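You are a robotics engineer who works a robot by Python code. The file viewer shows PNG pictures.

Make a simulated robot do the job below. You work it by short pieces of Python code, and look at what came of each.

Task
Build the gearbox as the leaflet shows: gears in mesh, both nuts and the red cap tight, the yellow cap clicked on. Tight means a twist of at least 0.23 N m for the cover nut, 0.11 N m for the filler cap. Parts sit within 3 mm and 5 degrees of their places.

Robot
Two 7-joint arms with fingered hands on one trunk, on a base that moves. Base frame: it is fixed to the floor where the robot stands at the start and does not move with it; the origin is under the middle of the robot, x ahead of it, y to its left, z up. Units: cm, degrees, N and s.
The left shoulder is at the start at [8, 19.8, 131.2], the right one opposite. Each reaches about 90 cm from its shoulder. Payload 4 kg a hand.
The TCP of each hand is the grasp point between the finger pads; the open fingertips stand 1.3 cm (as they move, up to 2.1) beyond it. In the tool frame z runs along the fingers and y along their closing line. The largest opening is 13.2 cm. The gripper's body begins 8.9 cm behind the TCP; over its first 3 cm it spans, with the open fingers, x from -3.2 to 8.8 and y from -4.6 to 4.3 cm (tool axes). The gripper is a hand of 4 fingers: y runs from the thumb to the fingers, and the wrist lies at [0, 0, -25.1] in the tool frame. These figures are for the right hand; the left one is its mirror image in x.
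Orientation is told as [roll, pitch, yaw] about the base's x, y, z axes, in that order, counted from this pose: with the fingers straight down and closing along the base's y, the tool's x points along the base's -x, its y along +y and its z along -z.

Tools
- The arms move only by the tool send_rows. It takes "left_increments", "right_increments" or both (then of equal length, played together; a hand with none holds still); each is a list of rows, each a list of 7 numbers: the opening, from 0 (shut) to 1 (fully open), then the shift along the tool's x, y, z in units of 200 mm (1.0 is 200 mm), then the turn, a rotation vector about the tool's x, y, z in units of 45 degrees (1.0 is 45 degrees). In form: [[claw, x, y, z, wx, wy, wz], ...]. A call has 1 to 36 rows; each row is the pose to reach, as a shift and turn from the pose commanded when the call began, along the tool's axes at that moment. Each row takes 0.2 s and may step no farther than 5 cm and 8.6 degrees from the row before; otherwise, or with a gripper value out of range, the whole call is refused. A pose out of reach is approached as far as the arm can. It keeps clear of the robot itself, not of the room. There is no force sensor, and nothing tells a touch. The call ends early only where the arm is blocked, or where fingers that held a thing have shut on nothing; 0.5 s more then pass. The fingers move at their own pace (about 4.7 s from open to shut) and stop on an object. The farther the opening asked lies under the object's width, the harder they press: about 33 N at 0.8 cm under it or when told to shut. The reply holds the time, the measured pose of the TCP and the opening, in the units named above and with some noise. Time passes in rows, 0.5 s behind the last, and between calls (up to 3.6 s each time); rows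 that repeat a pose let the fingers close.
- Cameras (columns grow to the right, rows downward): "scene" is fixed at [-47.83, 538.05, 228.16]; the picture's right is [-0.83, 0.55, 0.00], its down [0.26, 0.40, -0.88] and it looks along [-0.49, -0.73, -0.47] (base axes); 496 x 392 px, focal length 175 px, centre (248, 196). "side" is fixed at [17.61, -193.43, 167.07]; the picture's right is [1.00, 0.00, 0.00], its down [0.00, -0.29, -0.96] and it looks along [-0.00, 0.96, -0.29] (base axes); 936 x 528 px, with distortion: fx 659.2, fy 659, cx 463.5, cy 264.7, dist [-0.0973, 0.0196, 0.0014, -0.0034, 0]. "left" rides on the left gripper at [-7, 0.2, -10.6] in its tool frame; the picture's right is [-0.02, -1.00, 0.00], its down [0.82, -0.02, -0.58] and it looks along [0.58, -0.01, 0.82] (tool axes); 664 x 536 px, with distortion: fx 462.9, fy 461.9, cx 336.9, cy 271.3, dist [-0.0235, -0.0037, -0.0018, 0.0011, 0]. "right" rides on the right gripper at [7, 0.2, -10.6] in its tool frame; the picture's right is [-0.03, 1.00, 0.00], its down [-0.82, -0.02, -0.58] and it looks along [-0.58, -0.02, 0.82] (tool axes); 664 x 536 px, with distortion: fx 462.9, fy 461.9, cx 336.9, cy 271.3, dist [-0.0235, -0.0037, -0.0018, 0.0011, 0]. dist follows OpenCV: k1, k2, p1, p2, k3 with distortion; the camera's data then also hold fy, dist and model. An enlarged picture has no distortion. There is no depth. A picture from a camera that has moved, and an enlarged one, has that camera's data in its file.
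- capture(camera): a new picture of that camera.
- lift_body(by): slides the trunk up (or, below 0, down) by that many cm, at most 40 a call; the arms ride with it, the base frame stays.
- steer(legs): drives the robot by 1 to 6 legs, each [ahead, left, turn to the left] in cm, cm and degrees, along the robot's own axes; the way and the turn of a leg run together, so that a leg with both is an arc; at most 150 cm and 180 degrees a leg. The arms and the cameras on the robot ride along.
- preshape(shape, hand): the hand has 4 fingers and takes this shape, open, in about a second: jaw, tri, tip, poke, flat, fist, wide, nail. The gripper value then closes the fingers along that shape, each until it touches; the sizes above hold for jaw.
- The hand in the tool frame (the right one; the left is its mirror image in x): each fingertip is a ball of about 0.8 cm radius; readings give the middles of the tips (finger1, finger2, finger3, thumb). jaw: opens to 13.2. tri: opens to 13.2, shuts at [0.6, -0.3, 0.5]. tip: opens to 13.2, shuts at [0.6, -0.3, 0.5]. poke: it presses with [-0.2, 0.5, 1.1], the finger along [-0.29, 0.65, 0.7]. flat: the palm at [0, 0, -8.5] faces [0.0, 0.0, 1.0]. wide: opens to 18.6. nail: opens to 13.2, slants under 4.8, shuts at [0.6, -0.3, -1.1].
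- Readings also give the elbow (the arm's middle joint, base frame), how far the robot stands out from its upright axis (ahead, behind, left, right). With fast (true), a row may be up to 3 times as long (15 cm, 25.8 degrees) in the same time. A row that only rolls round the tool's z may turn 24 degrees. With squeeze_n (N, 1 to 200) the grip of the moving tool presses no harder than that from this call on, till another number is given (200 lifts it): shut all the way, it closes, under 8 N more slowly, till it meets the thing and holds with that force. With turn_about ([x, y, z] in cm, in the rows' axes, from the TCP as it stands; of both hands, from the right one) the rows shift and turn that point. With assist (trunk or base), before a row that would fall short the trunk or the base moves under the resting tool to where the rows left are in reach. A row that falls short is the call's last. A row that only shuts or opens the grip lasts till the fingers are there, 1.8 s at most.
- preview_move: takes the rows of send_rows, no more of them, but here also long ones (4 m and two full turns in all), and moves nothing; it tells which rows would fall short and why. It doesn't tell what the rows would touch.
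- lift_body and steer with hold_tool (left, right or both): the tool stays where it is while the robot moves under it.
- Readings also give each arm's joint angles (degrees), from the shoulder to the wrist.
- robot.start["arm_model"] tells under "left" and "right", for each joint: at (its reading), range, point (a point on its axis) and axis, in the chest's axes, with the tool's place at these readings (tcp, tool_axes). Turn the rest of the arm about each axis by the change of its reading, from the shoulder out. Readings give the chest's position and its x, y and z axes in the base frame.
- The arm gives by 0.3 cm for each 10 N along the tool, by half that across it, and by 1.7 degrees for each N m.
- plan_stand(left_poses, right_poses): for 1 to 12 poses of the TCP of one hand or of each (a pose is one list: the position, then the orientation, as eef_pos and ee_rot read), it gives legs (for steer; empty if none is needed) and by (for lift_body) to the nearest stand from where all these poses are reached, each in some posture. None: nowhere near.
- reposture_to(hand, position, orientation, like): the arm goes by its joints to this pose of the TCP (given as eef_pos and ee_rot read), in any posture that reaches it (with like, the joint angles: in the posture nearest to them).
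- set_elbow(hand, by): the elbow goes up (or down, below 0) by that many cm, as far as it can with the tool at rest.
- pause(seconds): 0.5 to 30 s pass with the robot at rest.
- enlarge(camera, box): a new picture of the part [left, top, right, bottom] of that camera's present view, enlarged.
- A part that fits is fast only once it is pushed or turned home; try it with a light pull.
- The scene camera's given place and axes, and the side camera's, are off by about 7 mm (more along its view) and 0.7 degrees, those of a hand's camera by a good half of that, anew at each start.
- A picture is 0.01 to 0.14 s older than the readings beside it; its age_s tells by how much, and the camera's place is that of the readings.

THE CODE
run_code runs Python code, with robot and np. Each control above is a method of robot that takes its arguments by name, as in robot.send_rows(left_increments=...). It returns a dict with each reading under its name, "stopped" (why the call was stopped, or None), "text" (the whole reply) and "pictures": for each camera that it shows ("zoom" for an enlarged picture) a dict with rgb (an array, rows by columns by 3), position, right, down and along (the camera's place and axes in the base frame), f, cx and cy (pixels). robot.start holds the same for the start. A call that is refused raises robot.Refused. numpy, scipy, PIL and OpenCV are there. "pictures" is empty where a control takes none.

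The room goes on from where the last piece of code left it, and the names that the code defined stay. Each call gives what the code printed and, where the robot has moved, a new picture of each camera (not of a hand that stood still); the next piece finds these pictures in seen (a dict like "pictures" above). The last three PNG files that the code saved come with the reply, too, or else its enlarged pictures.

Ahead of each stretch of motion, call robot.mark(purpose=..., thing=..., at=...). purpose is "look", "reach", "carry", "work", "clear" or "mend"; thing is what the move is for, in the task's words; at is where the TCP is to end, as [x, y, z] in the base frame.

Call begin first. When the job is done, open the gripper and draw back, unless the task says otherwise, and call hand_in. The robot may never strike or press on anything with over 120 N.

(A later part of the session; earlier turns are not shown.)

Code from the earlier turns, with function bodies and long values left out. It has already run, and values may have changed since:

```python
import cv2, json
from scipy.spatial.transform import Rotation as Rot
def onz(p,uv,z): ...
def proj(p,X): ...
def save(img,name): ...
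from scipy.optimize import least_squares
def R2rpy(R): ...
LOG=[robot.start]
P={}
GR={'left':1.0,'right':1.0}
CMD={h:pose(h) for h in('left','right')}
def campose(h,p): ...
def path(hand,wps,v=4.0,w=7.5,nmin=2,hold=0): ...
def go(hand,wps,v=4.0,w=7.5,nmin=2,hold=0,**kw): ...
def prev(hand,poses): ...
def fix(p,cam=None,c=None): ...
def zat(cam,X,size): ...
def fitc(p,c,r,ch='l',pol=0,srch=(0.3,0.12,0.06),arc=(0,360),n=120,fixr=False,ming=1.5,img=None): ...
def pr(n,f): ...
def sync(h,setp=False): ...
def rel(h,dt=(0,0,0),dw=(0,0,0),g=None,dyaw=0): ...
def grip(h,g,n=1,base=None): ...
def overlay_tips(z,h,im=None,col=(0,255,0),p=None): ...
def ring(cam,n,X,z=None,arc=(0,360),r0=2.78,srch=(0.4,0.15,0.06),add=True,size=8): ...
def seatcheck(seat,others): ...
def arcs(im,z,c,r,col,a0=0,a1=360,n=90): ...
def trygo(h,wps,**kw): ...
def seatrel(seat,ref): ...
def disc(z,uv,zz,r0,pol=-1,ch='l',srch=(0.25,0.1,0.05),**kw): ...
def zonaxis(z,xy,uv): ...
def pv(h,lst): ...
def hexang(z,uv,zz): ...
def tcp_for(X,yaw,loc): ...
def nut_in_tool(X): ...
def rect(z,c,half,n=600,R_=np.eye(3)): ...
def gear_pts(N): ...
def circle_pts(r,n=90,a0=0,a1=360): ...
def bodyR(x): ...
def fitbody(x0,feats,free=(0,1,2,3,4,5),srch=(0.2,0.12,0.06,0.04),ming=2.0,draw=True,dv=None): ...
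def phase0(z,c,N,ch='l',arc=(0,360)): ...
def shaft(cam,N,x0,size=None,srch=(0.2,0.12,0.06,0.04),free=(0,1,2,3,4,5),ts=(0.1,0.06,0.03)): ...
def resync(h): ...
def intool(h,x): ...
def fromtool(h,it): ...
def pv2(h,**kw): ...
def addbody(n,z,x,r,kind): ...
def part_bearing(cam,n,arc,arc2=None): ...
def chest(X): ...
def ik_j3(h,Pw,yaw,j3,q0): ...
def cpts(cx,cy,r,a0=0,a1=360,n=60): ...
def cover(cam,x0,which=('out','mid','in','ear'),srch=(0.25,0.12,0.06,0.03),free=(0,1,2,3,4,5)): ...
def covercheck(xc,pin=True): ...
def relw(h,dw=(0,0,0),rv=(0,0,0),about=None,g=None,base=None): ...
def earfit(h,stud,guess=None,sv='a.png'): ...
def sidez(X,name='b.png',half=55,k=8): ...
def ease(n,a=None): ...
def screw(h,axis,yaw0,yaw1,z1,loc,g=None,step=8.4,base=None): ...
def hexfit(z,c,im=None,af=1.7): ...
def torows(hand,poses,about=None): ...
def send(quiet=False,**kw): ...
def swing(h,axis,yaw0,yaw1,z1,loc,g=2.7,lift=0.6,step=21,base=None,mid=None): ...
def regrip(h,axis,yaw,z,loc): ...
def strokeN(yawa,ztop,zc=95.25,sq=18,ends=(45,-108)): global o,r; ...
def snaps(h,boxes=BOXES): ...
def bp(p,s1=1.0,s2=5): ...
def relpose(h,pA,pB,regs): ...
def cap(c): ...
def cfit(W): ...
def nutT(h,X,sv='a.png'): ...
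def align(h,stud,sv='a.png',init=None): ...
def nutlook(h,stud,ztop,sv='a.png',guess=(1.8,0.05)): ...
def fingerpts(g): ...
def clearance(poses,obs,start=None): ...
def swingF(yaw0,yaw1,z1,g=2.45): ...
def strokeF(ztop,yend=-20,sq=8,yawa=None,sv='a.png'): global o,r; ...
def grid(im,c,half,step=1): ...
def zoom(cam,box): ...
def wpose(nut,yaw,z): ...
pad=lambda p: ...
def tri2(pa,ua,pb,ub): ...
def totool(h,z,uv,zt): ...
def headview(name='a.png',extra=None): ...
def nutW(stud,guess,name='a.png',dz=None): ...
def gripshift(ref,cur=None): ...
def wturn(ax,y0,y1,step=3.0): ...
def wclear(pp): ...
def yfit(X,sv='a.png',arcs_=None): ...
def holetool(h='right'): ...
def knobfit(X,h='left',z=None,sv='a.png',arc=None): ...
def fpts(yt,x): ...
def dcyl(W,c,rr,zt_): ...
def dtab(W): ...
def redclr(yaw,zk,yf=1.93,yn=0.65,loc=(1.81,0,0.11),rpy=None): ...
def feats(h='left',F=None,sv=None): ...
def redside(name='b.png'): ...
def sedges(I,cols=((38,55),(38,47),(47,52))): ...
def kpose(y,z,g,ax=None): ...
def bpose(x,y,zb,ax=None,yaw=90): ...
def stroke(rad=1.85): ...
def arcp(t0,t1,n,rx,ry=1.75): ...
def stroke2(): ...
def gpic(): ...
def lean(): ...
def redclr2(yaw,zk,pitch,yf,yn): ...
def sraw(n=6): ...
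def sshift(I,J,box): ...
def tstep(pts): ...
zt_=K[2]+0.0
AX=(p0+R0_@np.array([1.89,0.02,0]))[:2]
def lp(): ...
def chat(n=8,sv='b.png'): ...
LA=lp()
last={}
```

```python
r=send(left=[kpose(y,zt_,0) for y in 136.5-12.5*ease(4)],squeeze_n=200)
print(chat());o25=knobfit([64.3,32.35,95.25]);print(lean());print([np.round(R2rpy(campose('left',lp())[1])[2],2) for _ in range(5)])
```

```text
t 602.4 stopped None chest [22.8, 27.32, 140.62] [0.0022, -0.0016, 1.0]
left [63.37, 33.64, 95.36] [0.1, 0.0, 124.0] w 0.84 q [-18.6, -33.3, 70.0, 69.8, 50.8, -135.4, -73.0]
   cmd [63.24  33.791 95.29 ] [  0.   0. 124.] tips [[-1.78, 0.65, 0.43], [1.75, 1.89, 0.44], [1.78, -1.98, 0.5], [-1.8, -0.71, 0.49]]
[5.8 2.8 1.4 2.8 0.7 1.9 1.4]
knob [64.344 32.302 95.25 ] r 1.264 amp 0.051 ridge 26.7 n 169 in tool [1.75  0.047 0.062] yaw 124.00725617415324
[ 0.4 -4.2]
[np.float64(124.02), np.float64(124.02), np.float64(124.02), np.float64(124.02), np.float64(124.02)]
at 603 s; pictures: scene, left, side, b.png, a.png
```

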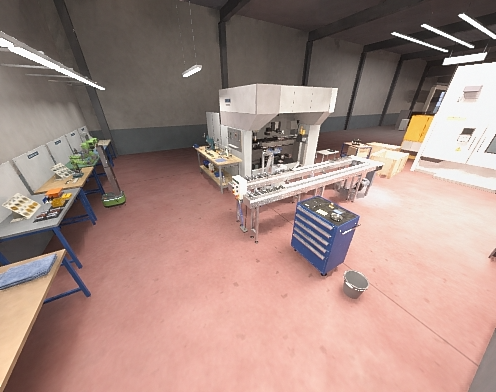

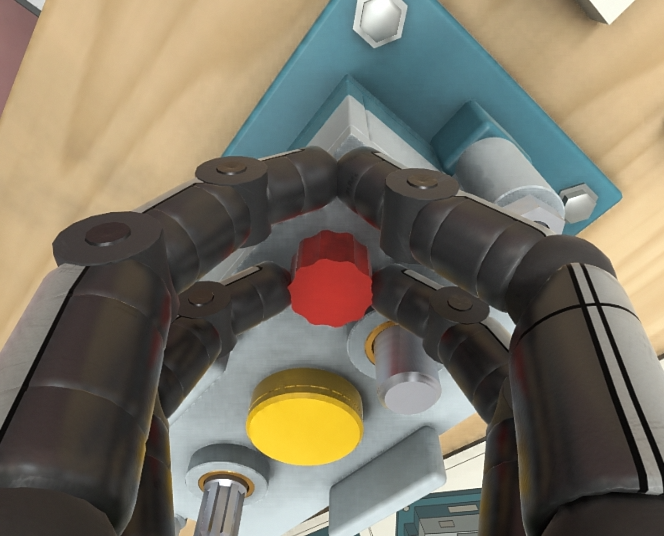

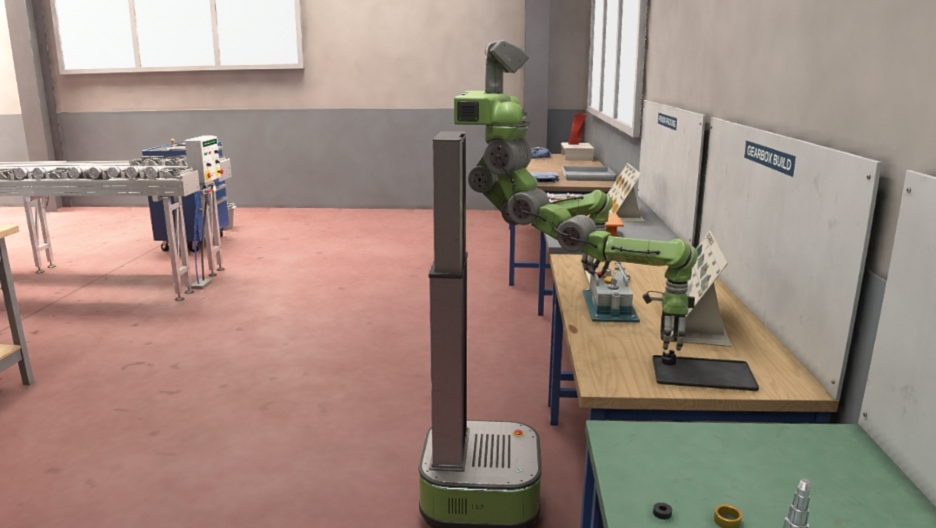

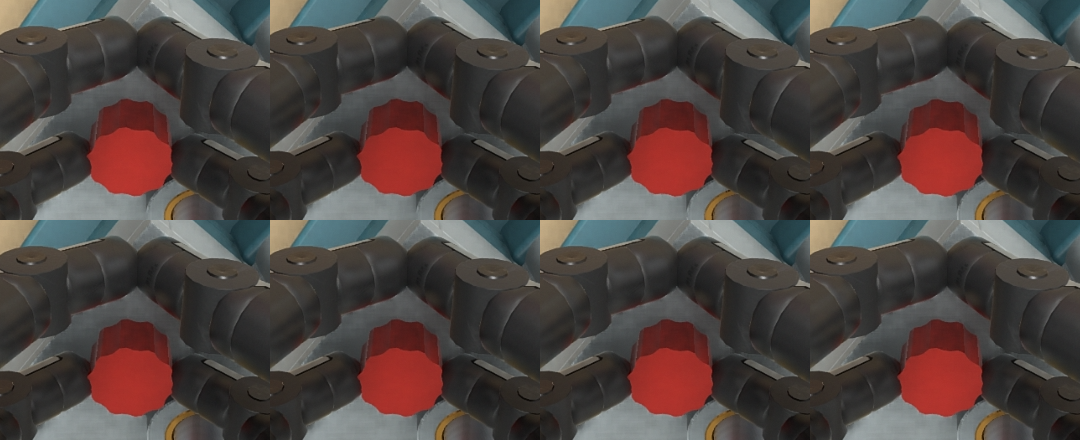

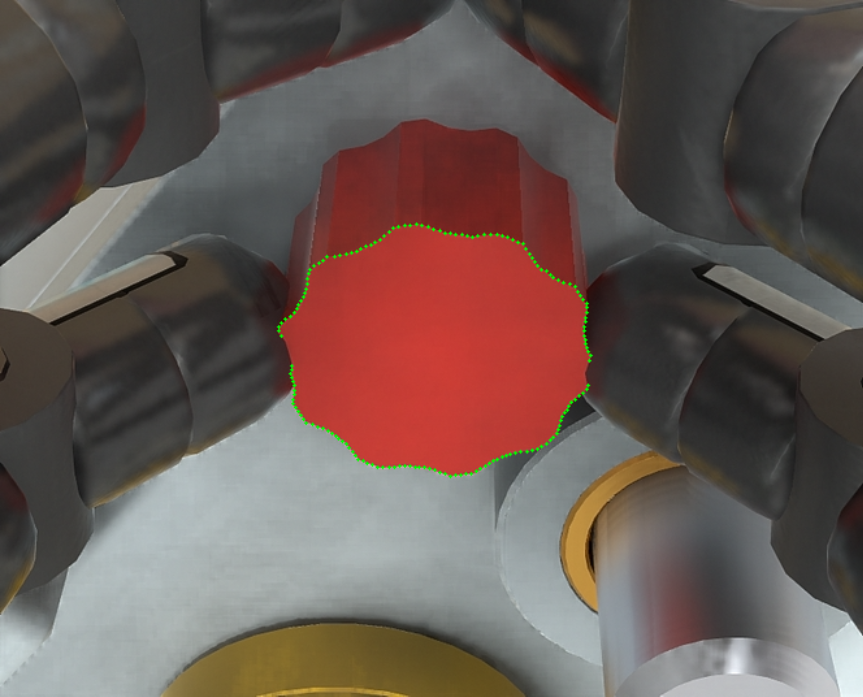

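```python
MK=[([380,45],86.0),([578,203],86.3),([320,488],94.7),([330,440],95.1),([120,110],85.15),([590,45],85.6),([440,490],96.0)]
def marks(MK):
    out=[]
    for (u,v),zz in MK:
        z=zoom('left',[u-55,v-44.5,u+55,v+44.5]);z['cam']='left';out.append((z,zz))
    return out
def mshift(MA,MB):
    a,b=campose('left',MA[0][0]);J=[];y=[]
    for (zA,zz),(zB,_) in zip(MA,MB):
        A=cv2.GaussianBlur(cv2.cvtColor(zA['rgb'],cv2.COLOR_RGB2GRAY).astype(np.float32),(0,0),2);B_=cv2.GaussianBlur(cv2.cvtColor(zB['rgb'],cv2.COLOR_RGB2GRAY).astype(np.float32),(0,0),2)
        A=A-cv2.GaussianBlur(A,(0,0),10);B_=B_-cv2.GaussianBlur(B_,(0,0),10)
        (dx,dy),q=cv2.phaseCorrelate(A.copy(),B_.copy(),cv2.createHanningWindow(A.shape[::-1],cv2.CV_32F));W=np.array([[1,0,dx+130],[0,1,dy+110]],np.float32)
        try: cc,W=cv2.findTransformECC(A[110:-110,130:-130].copy(),B_,W,cv2.MOTION_TRANSLATION,(3,100,1e-6),None,1)
        except Exception: continue
        if cc<0.85: continue
        d=W[:,2]-[130,110];f0=fix(zA);X=np.ravel(onz(f0,np.array([[332,268.]]),zz));u0=np.ravel(proj(f0,np.array([X])));Jk=[]
        for k in range(6):
            x=np.zeros(6);x[k]=0.01;Y=(X-a-x[:3])@Rot.from_rotvec(x[3:],degrees=True).as_matrix()+a;Jk.append((np.ravel(proj(f0,np.array([Y])))-u0)/0.01)
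        J.append(np.array(Jk).T);y.append(d)
    J=np.vstack(J);y=np.concatenate(y);x=np.linalg.lstsq(J,y,rcond=None)[0];s=np.sqrt(((J@x-y)**2).sum()/max(1,len(y)-6));return np.round(x,3),np.round(s*np.sqrt(np.diag(np.linalg.inv(J.T@J))),3),len(y)//2
MA=marks(MK);L1=lean()
r=send(left=grip('left',2.9,2))
MB=marks(MK);L2=lean();print(mshift(MA,MB),L1,L2)
```

```text
t 606.8 stopped None chest [22.81, 27.42, 140.79] [0.0021, -0.0012, 1.0]
left [63.32, 33.77, 95.47] [0.1, -0.1, 124.0] w 2.89 q [-18.6, -33.3, 69.9, 69.8, 50.8, -135.4, -73.0]
   cmd [63.24  33.791 95.29 ] [  0.   0. 124.] tips [[-1.81, 2.35, 0.44], [1.83, 2.25, 0.49], [1.81, -2.29, 0.54], [-1.77, -2.22, 0.47]]
(array([-0.05 ,  0.063, -0.031,  0.061, -0.064, -0.002]), array([0.02 , 0.02 , 0.024, 0.097, 0.184, 0.085]), 5) [ 0.2 -4.1] [-0.8 -1.2]
at 607 s; pictures: scene, left, side, 1816_zoom.png, 1817_zoom.png, 1818_zoom.png
```

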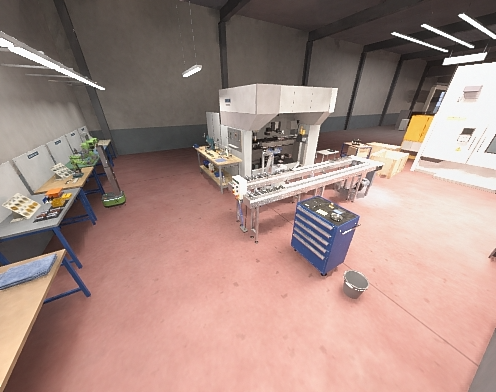

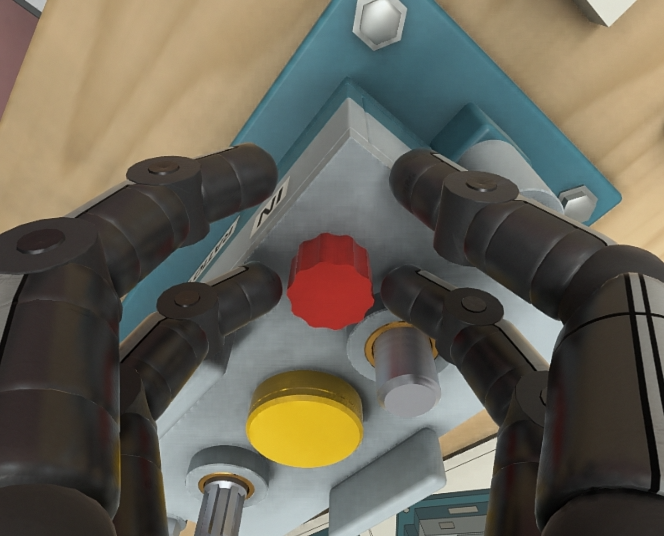

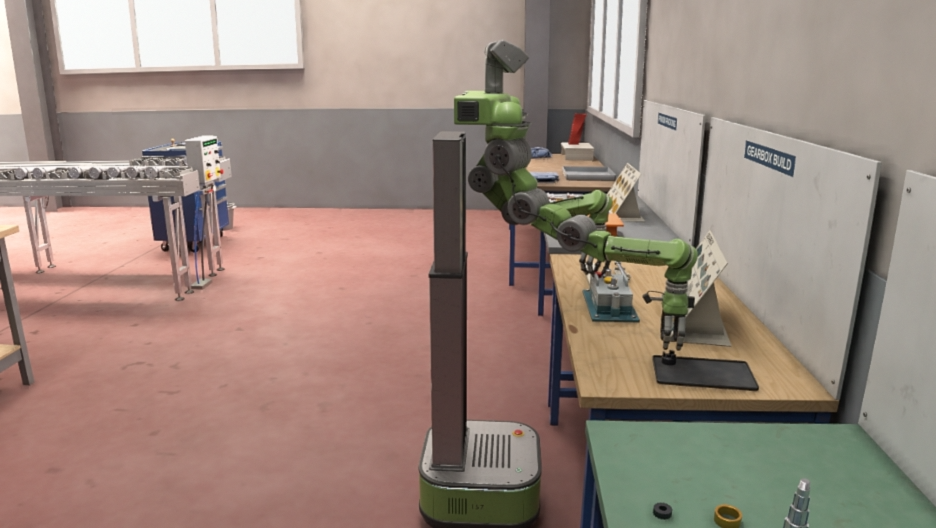

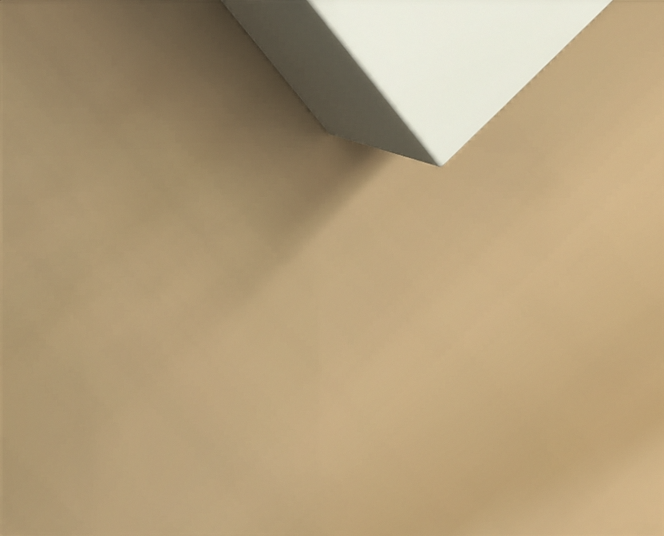

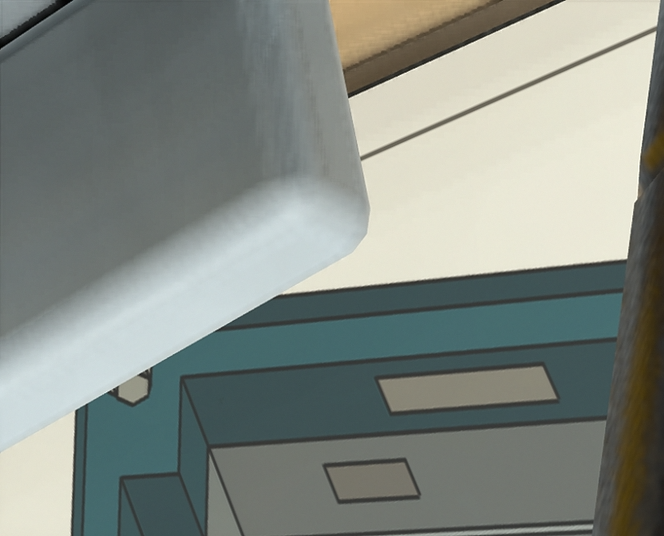

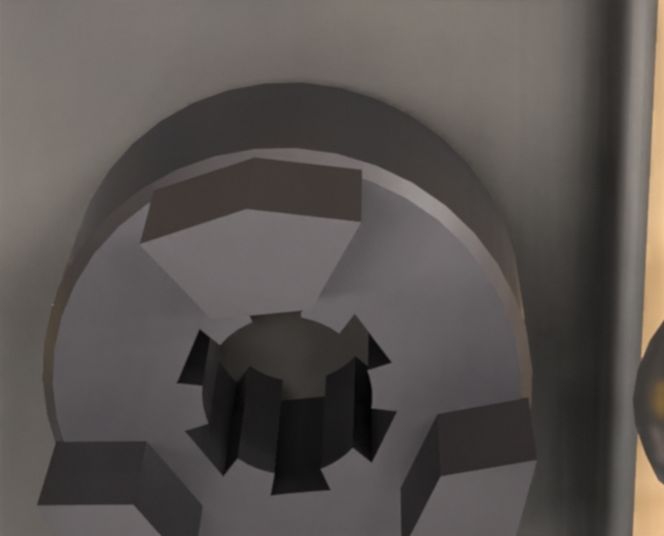

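```python
B=[kpose(y,zt_+0.1*np.sin(np.pi*u),3.0,AX) for u in ease(4) for y in [124+17*u]]
B+=[kpose(141,zt_-0.03,2.6)]+[kpose(141,zt_-0.03,0)]*2+[kpose(y,zt_-0.03,0) for y in (133.5,126,119.5)]
r=send(left=B,squeeze_n=200)
o26=knobfit([64.3,32.35,95.25]);print(lean());print([np.round(R2rpy(campose('left',lp())[1])[2],2) for _ in range(5)]);print(chat())
```

```text
t 614.3 stopped None chest [22.77, 27.48, 140.68] [0.0021, -0.001, 1.0]
left [63.53, 33.86, 95.35] [0.2, -0.1, 119.8] w 2.32 q [-18.5, -32.5, 69.5, 69.9, 51.2, -136.1, -76.9]
   cmd [63.362 33.865 95.26 ] [  0.    0.  119.5] tips [[-1.81, 0.21, -0.4], [1.77, 1.86, 0.44], [1.81, -1.63, 0.44], [-1.72, -0.81, -0.22]]
knob [64.323 32.334 95.25 ] r 1.263 amp 0.053 ridge 19.4 n 130 in tool [1.723 0.105 0.094] yaw 119.86904500630655
[-1.3 -3.9]
[np.float64(119.86), np.float64(119.86), np.float64(119.93), np.float64(119.92), np.float64(119.91)]
[5.2 3.1 7.7 7.8 4.1 7.3 4.3]
at 615 s; pictures: scene, left, side, a.png, b.png
```

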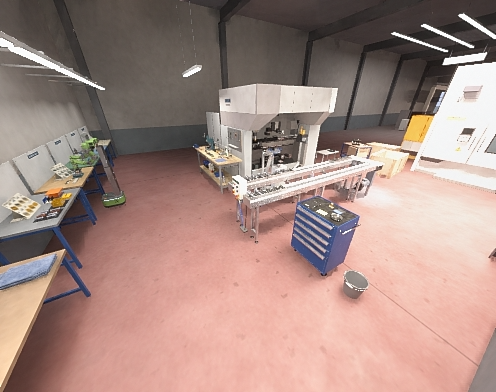

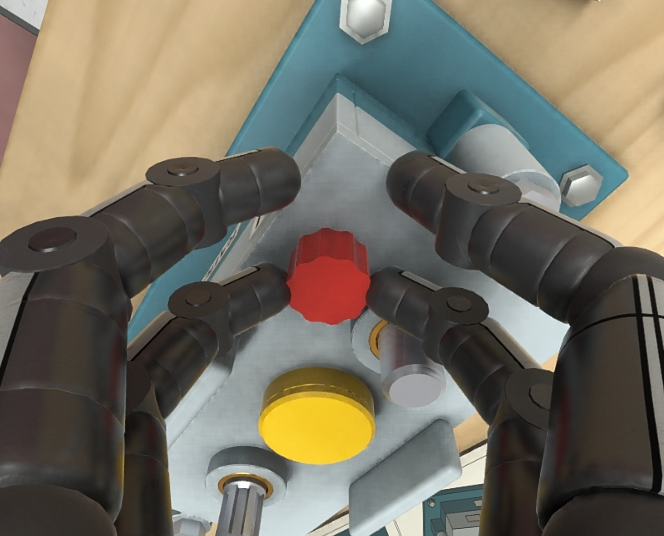

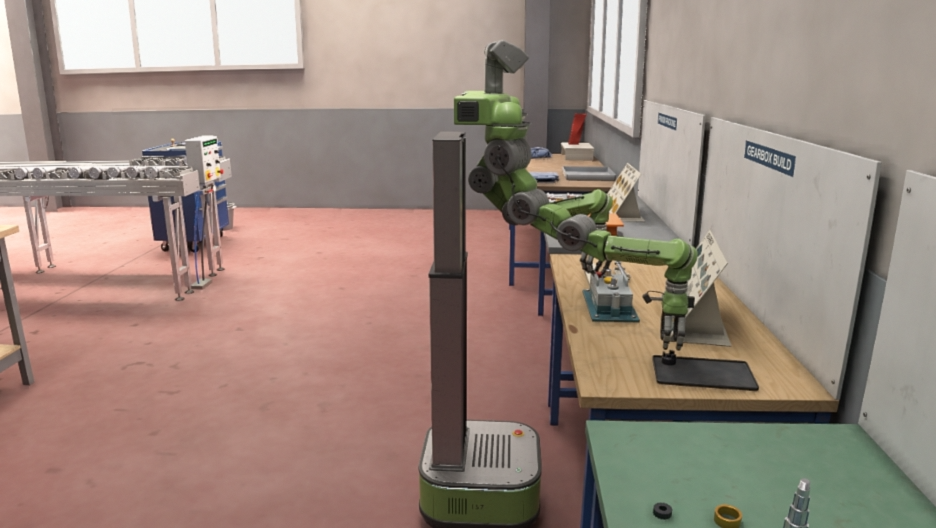

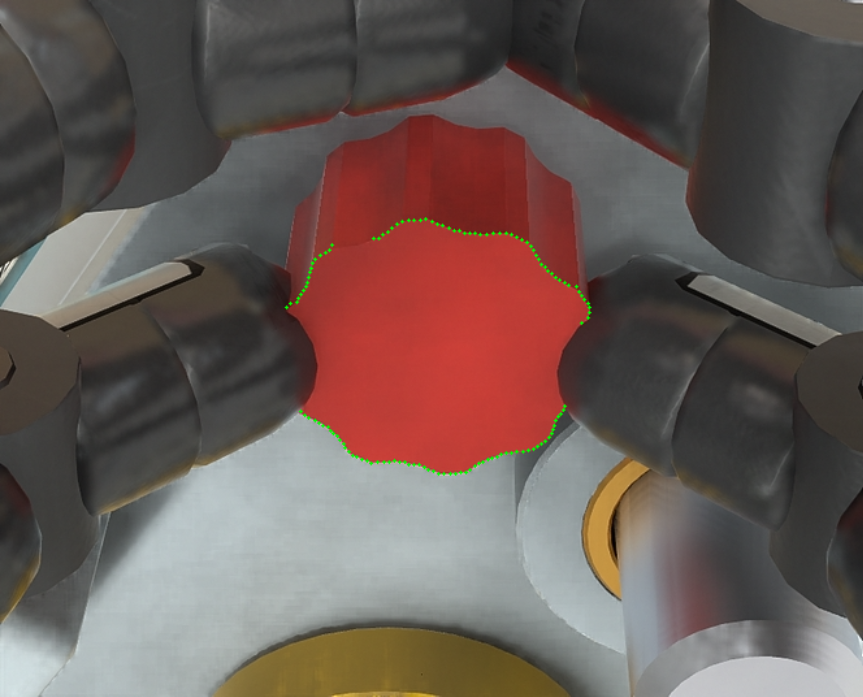

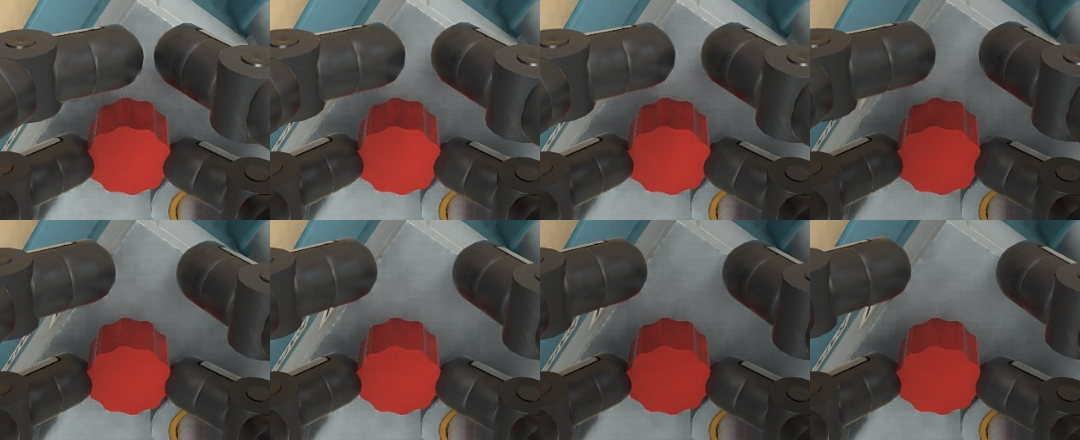

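```python
B=[kpose(119.5,zt_+0.1,3.0)]*2+[kpose(y,zt_+0.1*(1-u),3.0,AX) for u in ease(4) for y in [119.5+21.5*u]]
B+=[kpose(141,zt_-0.03,2.6)]+[kpose(141,zt_-0.03,0)]*4+[kpose(y,zt_-0.03,0) for y in (133.5,126,119.5)]
r=send(left=B,squeeze_n=200)
o27=knobfit([64.3,32.35,95.25]);print(lean());print([np.round(R2rpy(campose('left',lp())[1])[2],2) for _ in range(5)])
```

```text
t 626.0 stopped None chest [22.72, 27.48, 140.42] [0.0021, -0.0007, 1.0]
left [63.32, 33.95, 95.49] [0.0, 0.1, 119.5] w 0.83 q [-18.4, -32.9, 68.9, 71.5, 51.9, -136.9, -76.6]
   cmd [63.362 33.865 95.26 ] [  0.    0.  119.5] tips [[-1.79, 0.6, 0.42], [1.76, 1.92, 0.47], [1.78, -1.95, 0.45], [-1.77, -0.64, 0.45]]
knob [64.205 32.294 95.25 ] r 1.266 amp 0.053 ridge 19.3 n 165 in tool [ 2.01  -0.022  0.134] yaw 119.54164568817036
[-0.9  1.6]
[np.float64(119.62), np.float64(119.62), np.float64(119.62), np.float64(119.62), np.float64(119.62)]
at 627 s; pictures: scene, left, side, a.png
```

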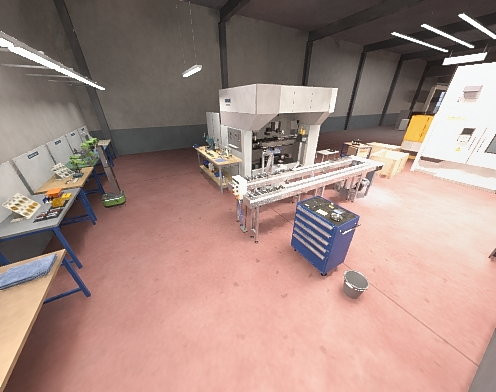

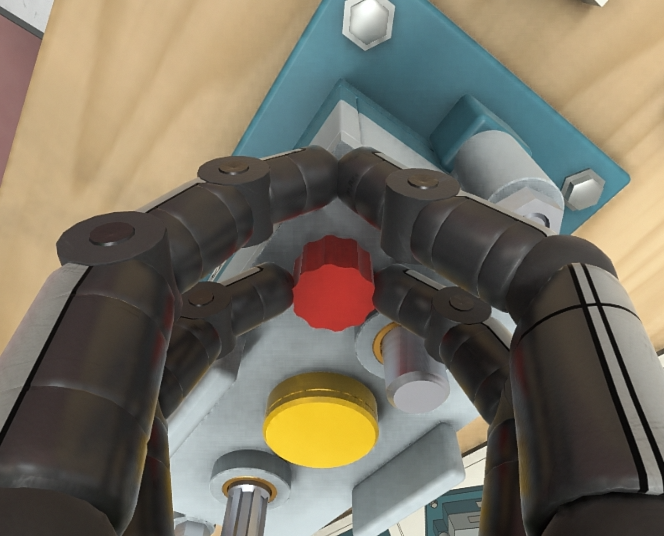

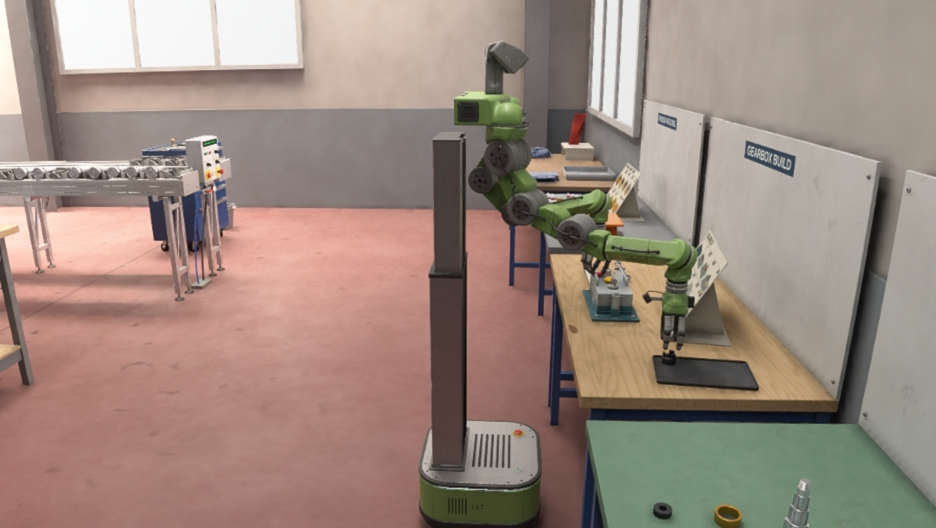

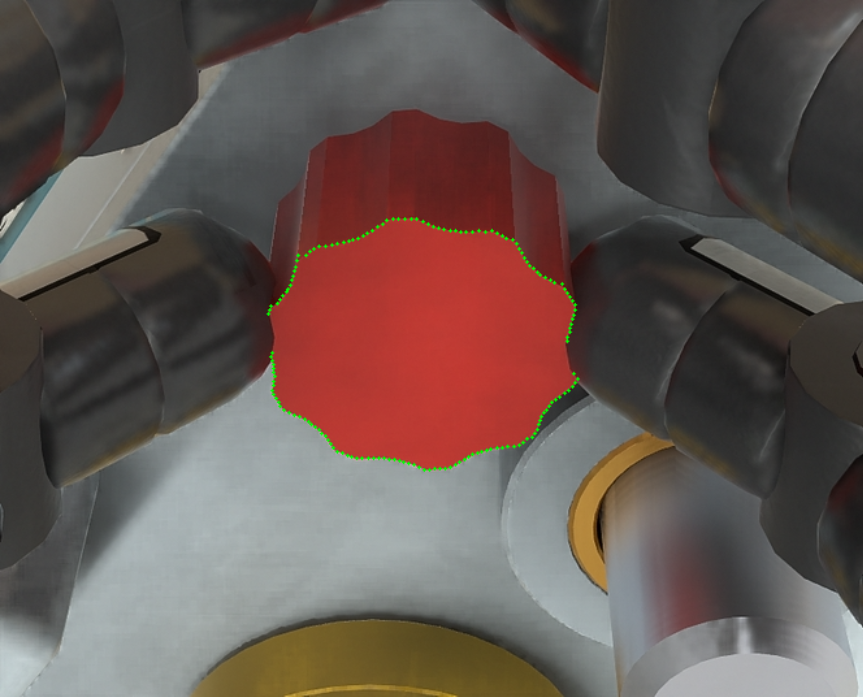

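```python
B=[kpose(119.5,zt_+0.1,3.0)]*2+[kpose(y,zt_+0.1*(1-u),3.0,AX) for u in ease(4) for y in [119.5+21.5*u]]
r=send(left=B,quiet=True)
o28=knobfit([64.3,32.35,95.25],sv=None)
r=send(left=[kpose(141,zt_-0.03,2.6)]+[kpose(141,zt_-0.03,0)]*2+[kpose(y,zt_-0.03,0) for y in (139.5,133,126,119.5)],squeeze_n=200)
o29=knobfit([64.3,32.35,95.25]);print(lean());print([np.round(R2rpy(campose('left',lp())[1])[2],2) for _ in range(5)])
```

```text
knob [64.474 32.383 95.25 ] r 1.283 amp 0.054 ridge 20.1 n 163 in tool [ 2.056 -0.068  0.253] yaw 141.25344996759983
t 637.0 stopped None chest [22.79, 27.47, 140.49] [0.0022, -0.0012, 1.0]
left [63.43, 33.81, 95.44] [0.2, -0.1, 119.4] w 0.94 q [-18.5, -33.0, 69.7, 70.4, 51.4, -136.5, -76.9]
   cmd [63.362 33.865 95.26 ] [  0.    0.  119.5] tips [[-1.78, 0.55, 0.47], [1.78, 1.89, 0.45], [1.84, -1.9, 0.42], [-1.77, -0.85, 0.38]]
knob [64.308 32.411 95.25 ] r 1.254 amp 0.052 ridge 18.8 n 162 in tool [1.757 0.033 0.038] yaw 119.47117371174384
[-1.2 -2.9]
[np.float64(119.57), np.float64(119.57), np.float64(119.57), np.float64(119.57), np.float64(119.57)]
at 638 s; pictures: scene, side, a.png
```

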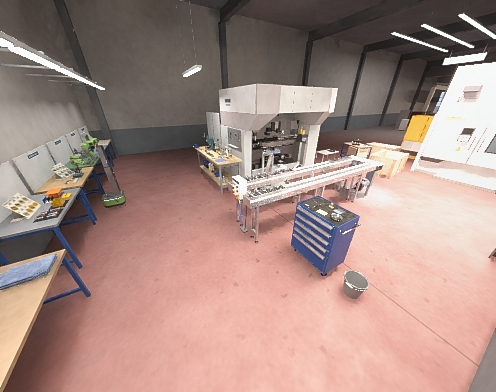

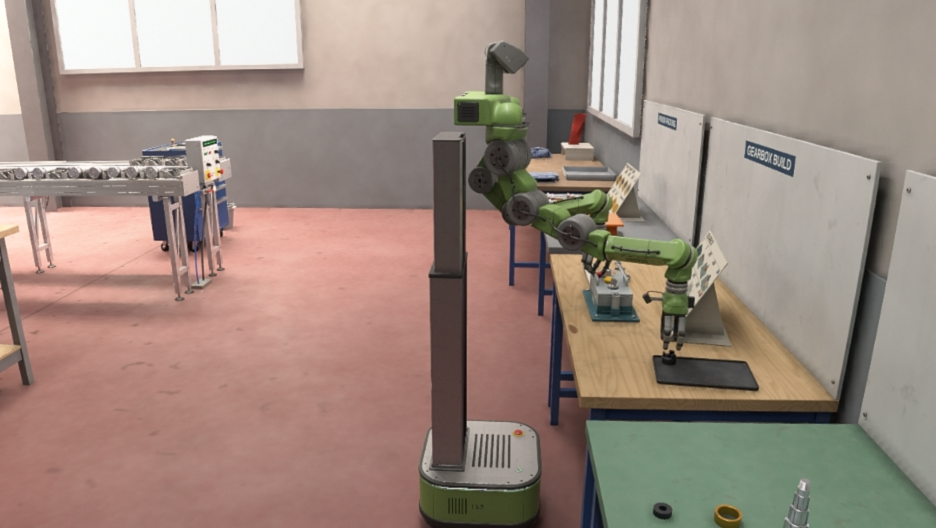

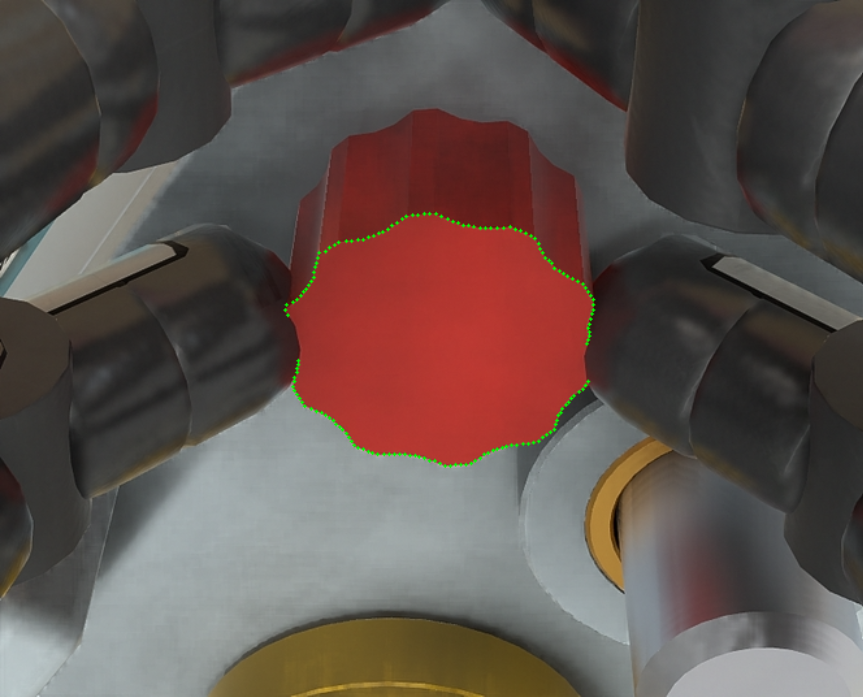

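```python
z=P['coup6'];U=np.array([[491,548],[563,541],[613,507],[642,447],[637,387],[593,329],[528,324],[466,331],[405,347],[378,411],[387,470],[433,525]])/1.5
W=onz(fix(z),U,87.3);idx=[0,1,2,3,4,5,8,9,10,11]
s=least_squares(lambda x:np.linalg.norm(W[idx,:2]-x[:2],axis=1)-x[2],[75,-22,1]);print(s.x,s.fun)
M=(W[0::2]+W[1::2])[:,:2]/2-s.x[:2];print('slots',np.degrees(np.arctan2(M[:,1],M[:,0])),np.linalg.norm(M,axis=1),'width',np.linalg.norm(W[0::2]-W[1::2],axis=1))
resync('right');z=zat('right',[75.04,-21.99,87.5],7);P['coup7']=z;a,b=campose('right',z);im=z['rgb'].copy()
f=fitc(z,np.r_[s.x[:2],87.3],2.0,'l',0,srch=(0.15,0.06,0.04),img=im);pr('top',f);print(b.T@(f['c']-a));save(cv2.resize(im,None,fx=1.5,fy=1.5),'a.png')
save(cv2.resize(P['spl']['rgb'],None,fx=1.3,fy=1.3),'b.png')
p0,R0_=CMD['left'];GRs=GR['left'];GR['left']=3.2/13.2
BL=path('left',[(p0+[0,0,3.2],119.5,3.2),([64,38,102],114,4.5),([66,46,105],100,6)],v=2.5);GR['left']=GRs;prev('left',BL);print([np.round(x[0],1) for x in BL])
```

```text
[ 75.31  -21.993   0.958] [ 0.001  0.001 -0.003 -0.005  0.003  0.003 -0.001 -0.003  0.001  0.002]
slots [  -6.147   53.717  113.446  173.51  -126.69   -66.51 ] [0.921 0.919 0.924 0.769 0.919 0.921] width [0.537 0.519 0.532 0.439 0.528 0.54 ]
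sync right cam [ 75.304 -21.957  92.383] [  0.17   -0.111 -10.429] read [ 75.22 -21.93  92.15] cam-cmd [ 0.104 -0.044  0.098]
cmd now [ 75.262 -21.943  92.267] [  0.135  -0.006 -10.465]
top [ 75.325 -22.119  87.3  ] r 2.102 rms 0.0063 n 60
[-0.04  -0.171  5.083]
9 rows every row is in reach
left fingertips at the last pose, as now bent (base frame): [[65.2, 47.6, 104.6], [64.5, 43.8, 104.6], [68.2, 44.5, 104.6], [66.5, 47.8, 104.7]]
[array([63.4, 33.9, 96. ]), array([63.4, 33.9, 97.9]), array([63.5, 34.6, 99.8]), array([ 63.8,  36.9, 101.4]), array([ 64.2,  39.1, 102.6]), array([ 64.7,  41.3, 103.6]), array([ 65.3,  43.6, 104.4]), array([ 65.8,  45.4, 104.9]), array([ 66.,  46., 105.])]
at 640 s; pictures: scene, side, a.png, b.png
```

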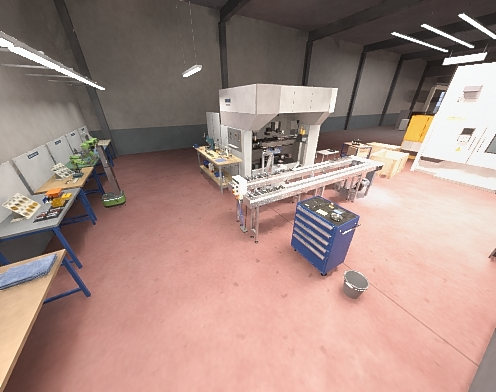

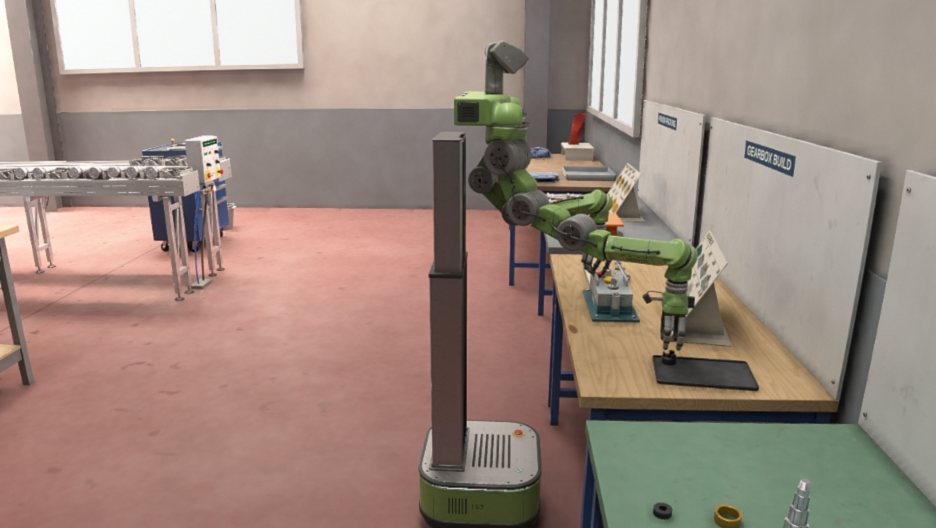

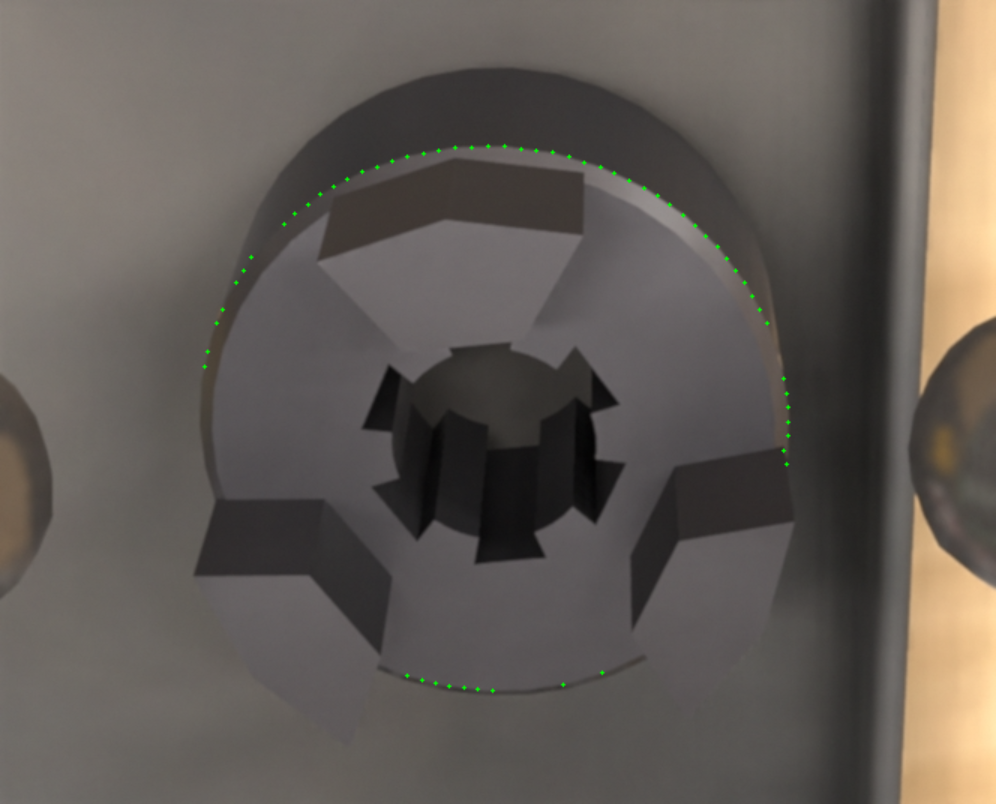

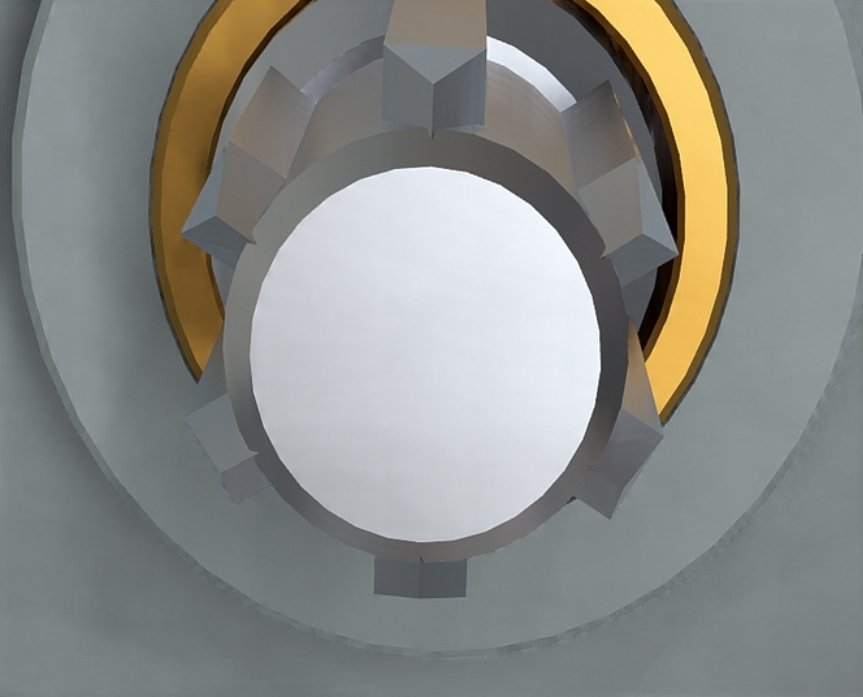

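```python
robot.mark(purpose='clear',thing='red cap',at=[66,46,105])
r=send(left=[(p0+[0,0,0.1],R0_,3.2/13.2)]*2+BL,squeeze_n=20)
def coupfit(c,sv='a.png',h='right'):
    z=zat(h,np.array(c)+[0,0,0.1],7);a,b=campose(h,z);im=z['rgb'].copy()
    f=fitc(z,c,2.1,'l',0,srch=(0.12,0.06,0.04),img=im);pr('shoulder',f);print('  in tool',b.T@(f['c']-a),'yaw',R2rpy(b))
    if sv: save(cv2.resize(im,None,fx=1.5,fy=1.5),sv)
    return f,b.T@(f['c']-a),z
f,ct,_=coupfit([75.32,-22.1,87.3],None)
robot.mark(purpose='reach',thing='coupling',at=[75.3,-22.1,87.3])
r=go('right',[rel('right',(ct[0],ct[1],2.4),g=3.6),rel('right',(ct[0],ct[1],ct[2]-0.05),g=3.6)],v=1.0)
f,ct,_=coupfit(f['c'])
P['splL']=zat('left',[67.19,19.95,96.5],6);save(cv2.resize(P['splL']['rgb'],None,fx=1.3,fy=1.3),'b.png')
```

```text
t 643.0 stopped None chest [22.75, 27.42, 140.45] [0.0022, -0.0009, 1.0]
left [65.97, 46.07, 104.99] [0.2, 0.3, 99.9] w 5.88 q [3.0, -37.0, 88.7, 65.8, 72.2, -161.4, -97.3]
   cmd [ 66.  46. 105.] [  0.   0. 100.] tips [[-1.84, 3.71, 0.59], [1.78, 3.78, 0.53], [1.84, -3.67, 0.63], [-1.82, -3.8, 0.46]]
shoulder [ 75.345 -22.135  87.3  ] r 2.120 rms 0.0030 n 75
  in tool [-0.059 -0.219  5.103] yaw [  0.149  -0.115 -10.427]
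t 644.9 stopped None chest [22.56, 27.49, 140.6] [0.0016, -0.0007, 1.0]
right [75.17, -22.06, 87.31] [0.1, 0.0, -10.5] w 3.61 q [29.1, 31.6, 22.2, 30.7, 148.6, 101.8, 36.1]
   cmd [ 75.283 -22.158  87.213] [  0.135  -0.006 -10.465] tips [[1.8, 2.43, 0.51], [-1.78, 2.53, 0.45], [-1.86, -2.61, 0.41], [1.81, -2.56, 0.5]]
shoulder [ 75.336 -22.192  87.3  ] r 2.122 rms 0.0053 n 69
  in tool [-0.083  0.029  0.216] yaw [  0.291  -0.053 -10.375]
at 645 s; pictures: scene, right, left, side, a.png, b.png
```

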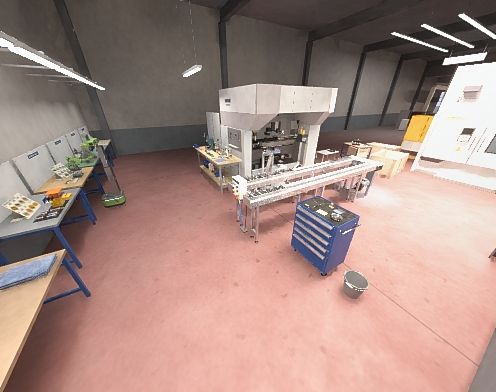

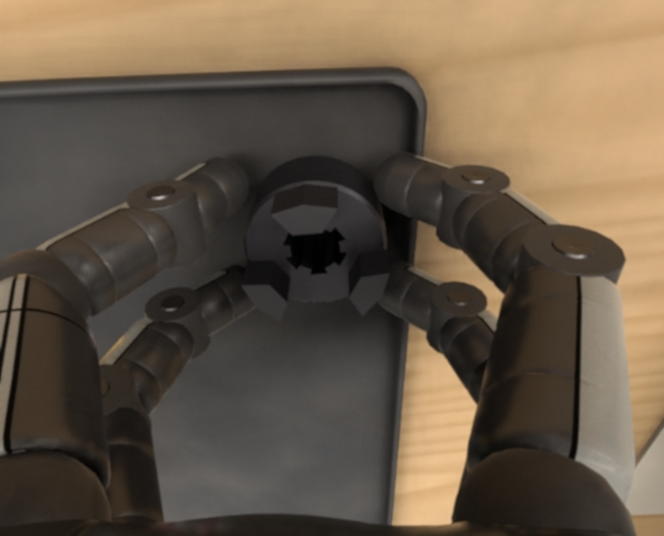

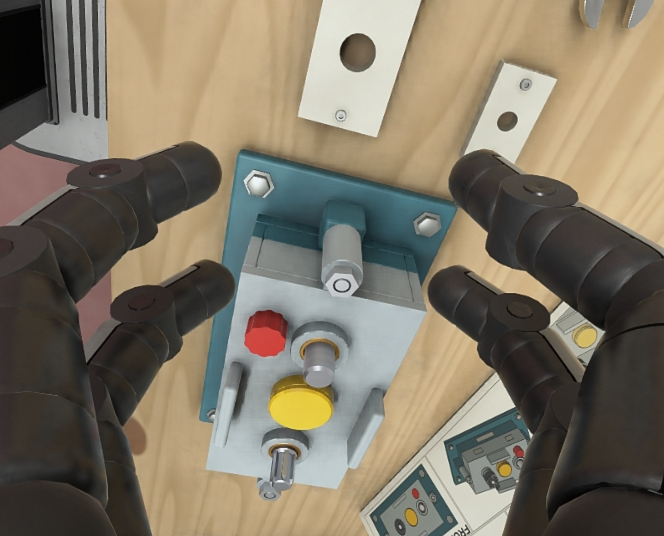

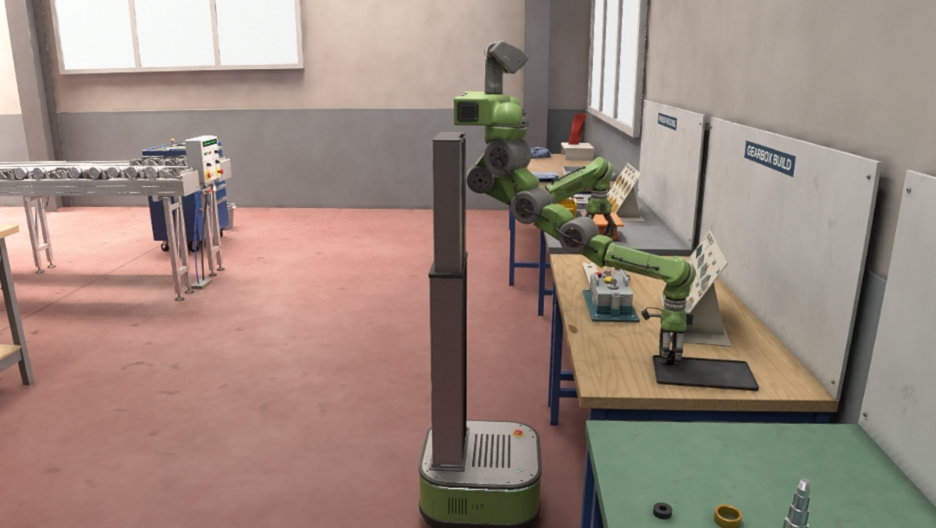

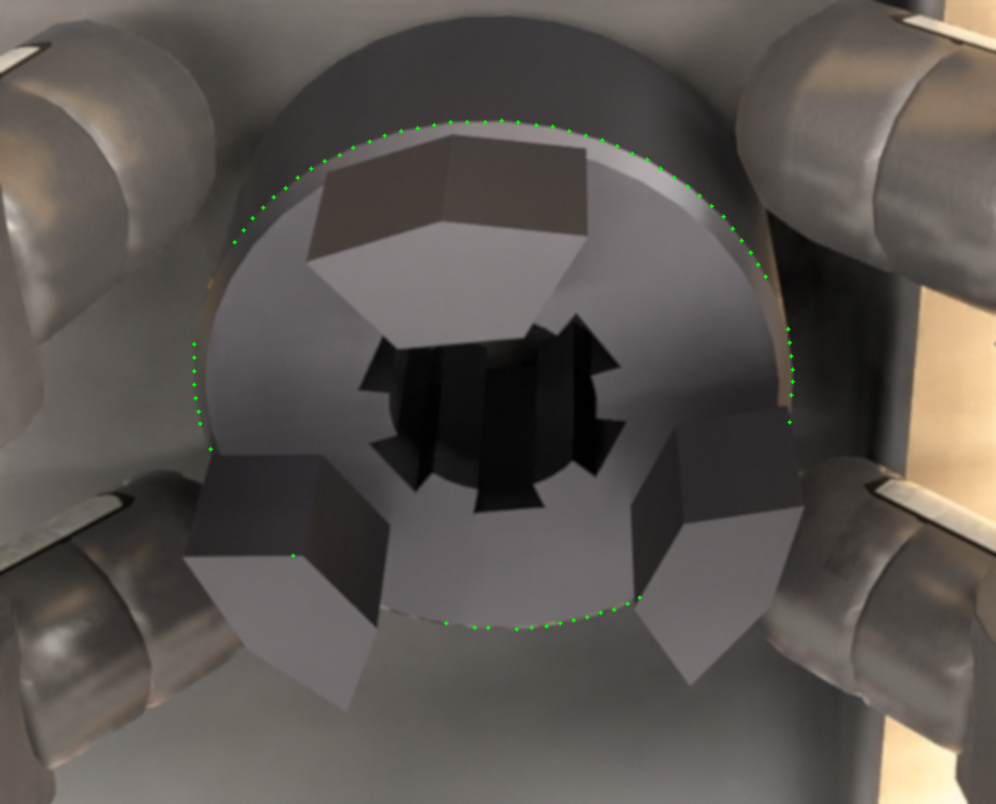

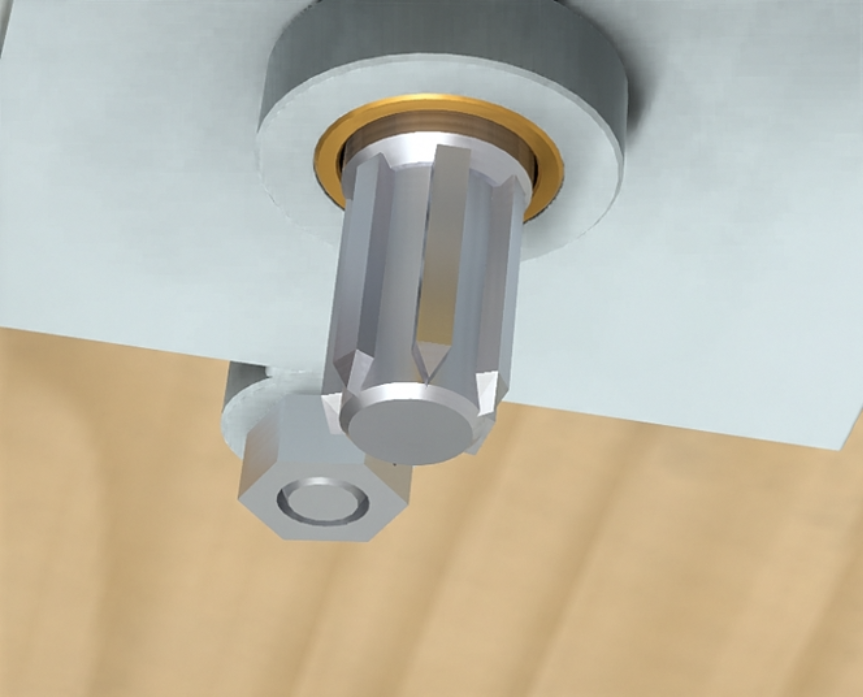

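```python
p1=rel('right',(-0.05,0.0,0))[0];R1=CMD['right'][1]
r=send(right=[(p1,R1,3.0/13.2)]+[(p1,R1,0)]*2,squeeze_n=10)
f,ct,_=coupfit(f['c'],None)
robot.mark(purpose='carry',thing='coupling',at=[67.15,19.95,96.9])
if 2.0<r['right_width']<2.9:
    r=go('right',[rel('right',dw=(0,0,3.5))],v=1.0)
    a,b,_=sync('right');f,ct,zc=coupfit(a+b@ct);sidez(a-[0,0,1],'b.png',half=70,k=6)
```

```text
t 646.6 stopped None chest [22.7, 27.46, 140.37] [0.0023, -0.001, 1.0]
right [75.19, -22.29, 87.09] [0.1, 0.1, -10.5] w 2.85 q [29.2, 31.8, 21.8, 30.5, 148.7, 101.4, 36.2]
   cmd [ 75.333 -22.167  87.213] [  0.135  -0.006 -10.465] tips [[1.85, 1.87, 0.41], [-1.77, 1.77, 0.44], [-1.8, -1.93, 0.45], [1.84, -2.17, 0.44]]
shoulder [ 75.404 -22.216  87.3  ] r 2.114 rms 0.0055 n 68
  in tool [ 0.011  0.005 -0.072] yaw [  0.213   0.012 -10.411]
t 648.2 stopped None chest [22.71, 27.44, 140.38] [0.0024, -0.0011, 1.0]
right [75.21, -22.32, 90.72] [0.0, 0.1, -10.5] w 2.84 q [29.2, 28.3, 28.8, 32.9, 144.8, 109.5, 32.3]
   cmd [ 75.333 -22.167  90.713] [  0.135  -0.006 -10.465] tips [[1.85, 1.87, 0.41], [-1.77, 1.77, 0.44], [-1.87, -1.83, 0.27], [1.92, -2.0, 0.36]]
sync right cam [ 75.298 -22.406  90.817] [  0.333   0.015 -10.373] read [ 75.21 -22.32  90.72] cam-cmd [-0.035 -0.239  0.104]
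shoulder [ 75.306 -22.421  90.889] r 2.113 rms 0.0045 n 65
  in tool [-0.01  -0.013 -0.072] yaw [  0.333   0.015 -10.373]
at 648 s; pictures: scene, right, side, a.png, b.png
```

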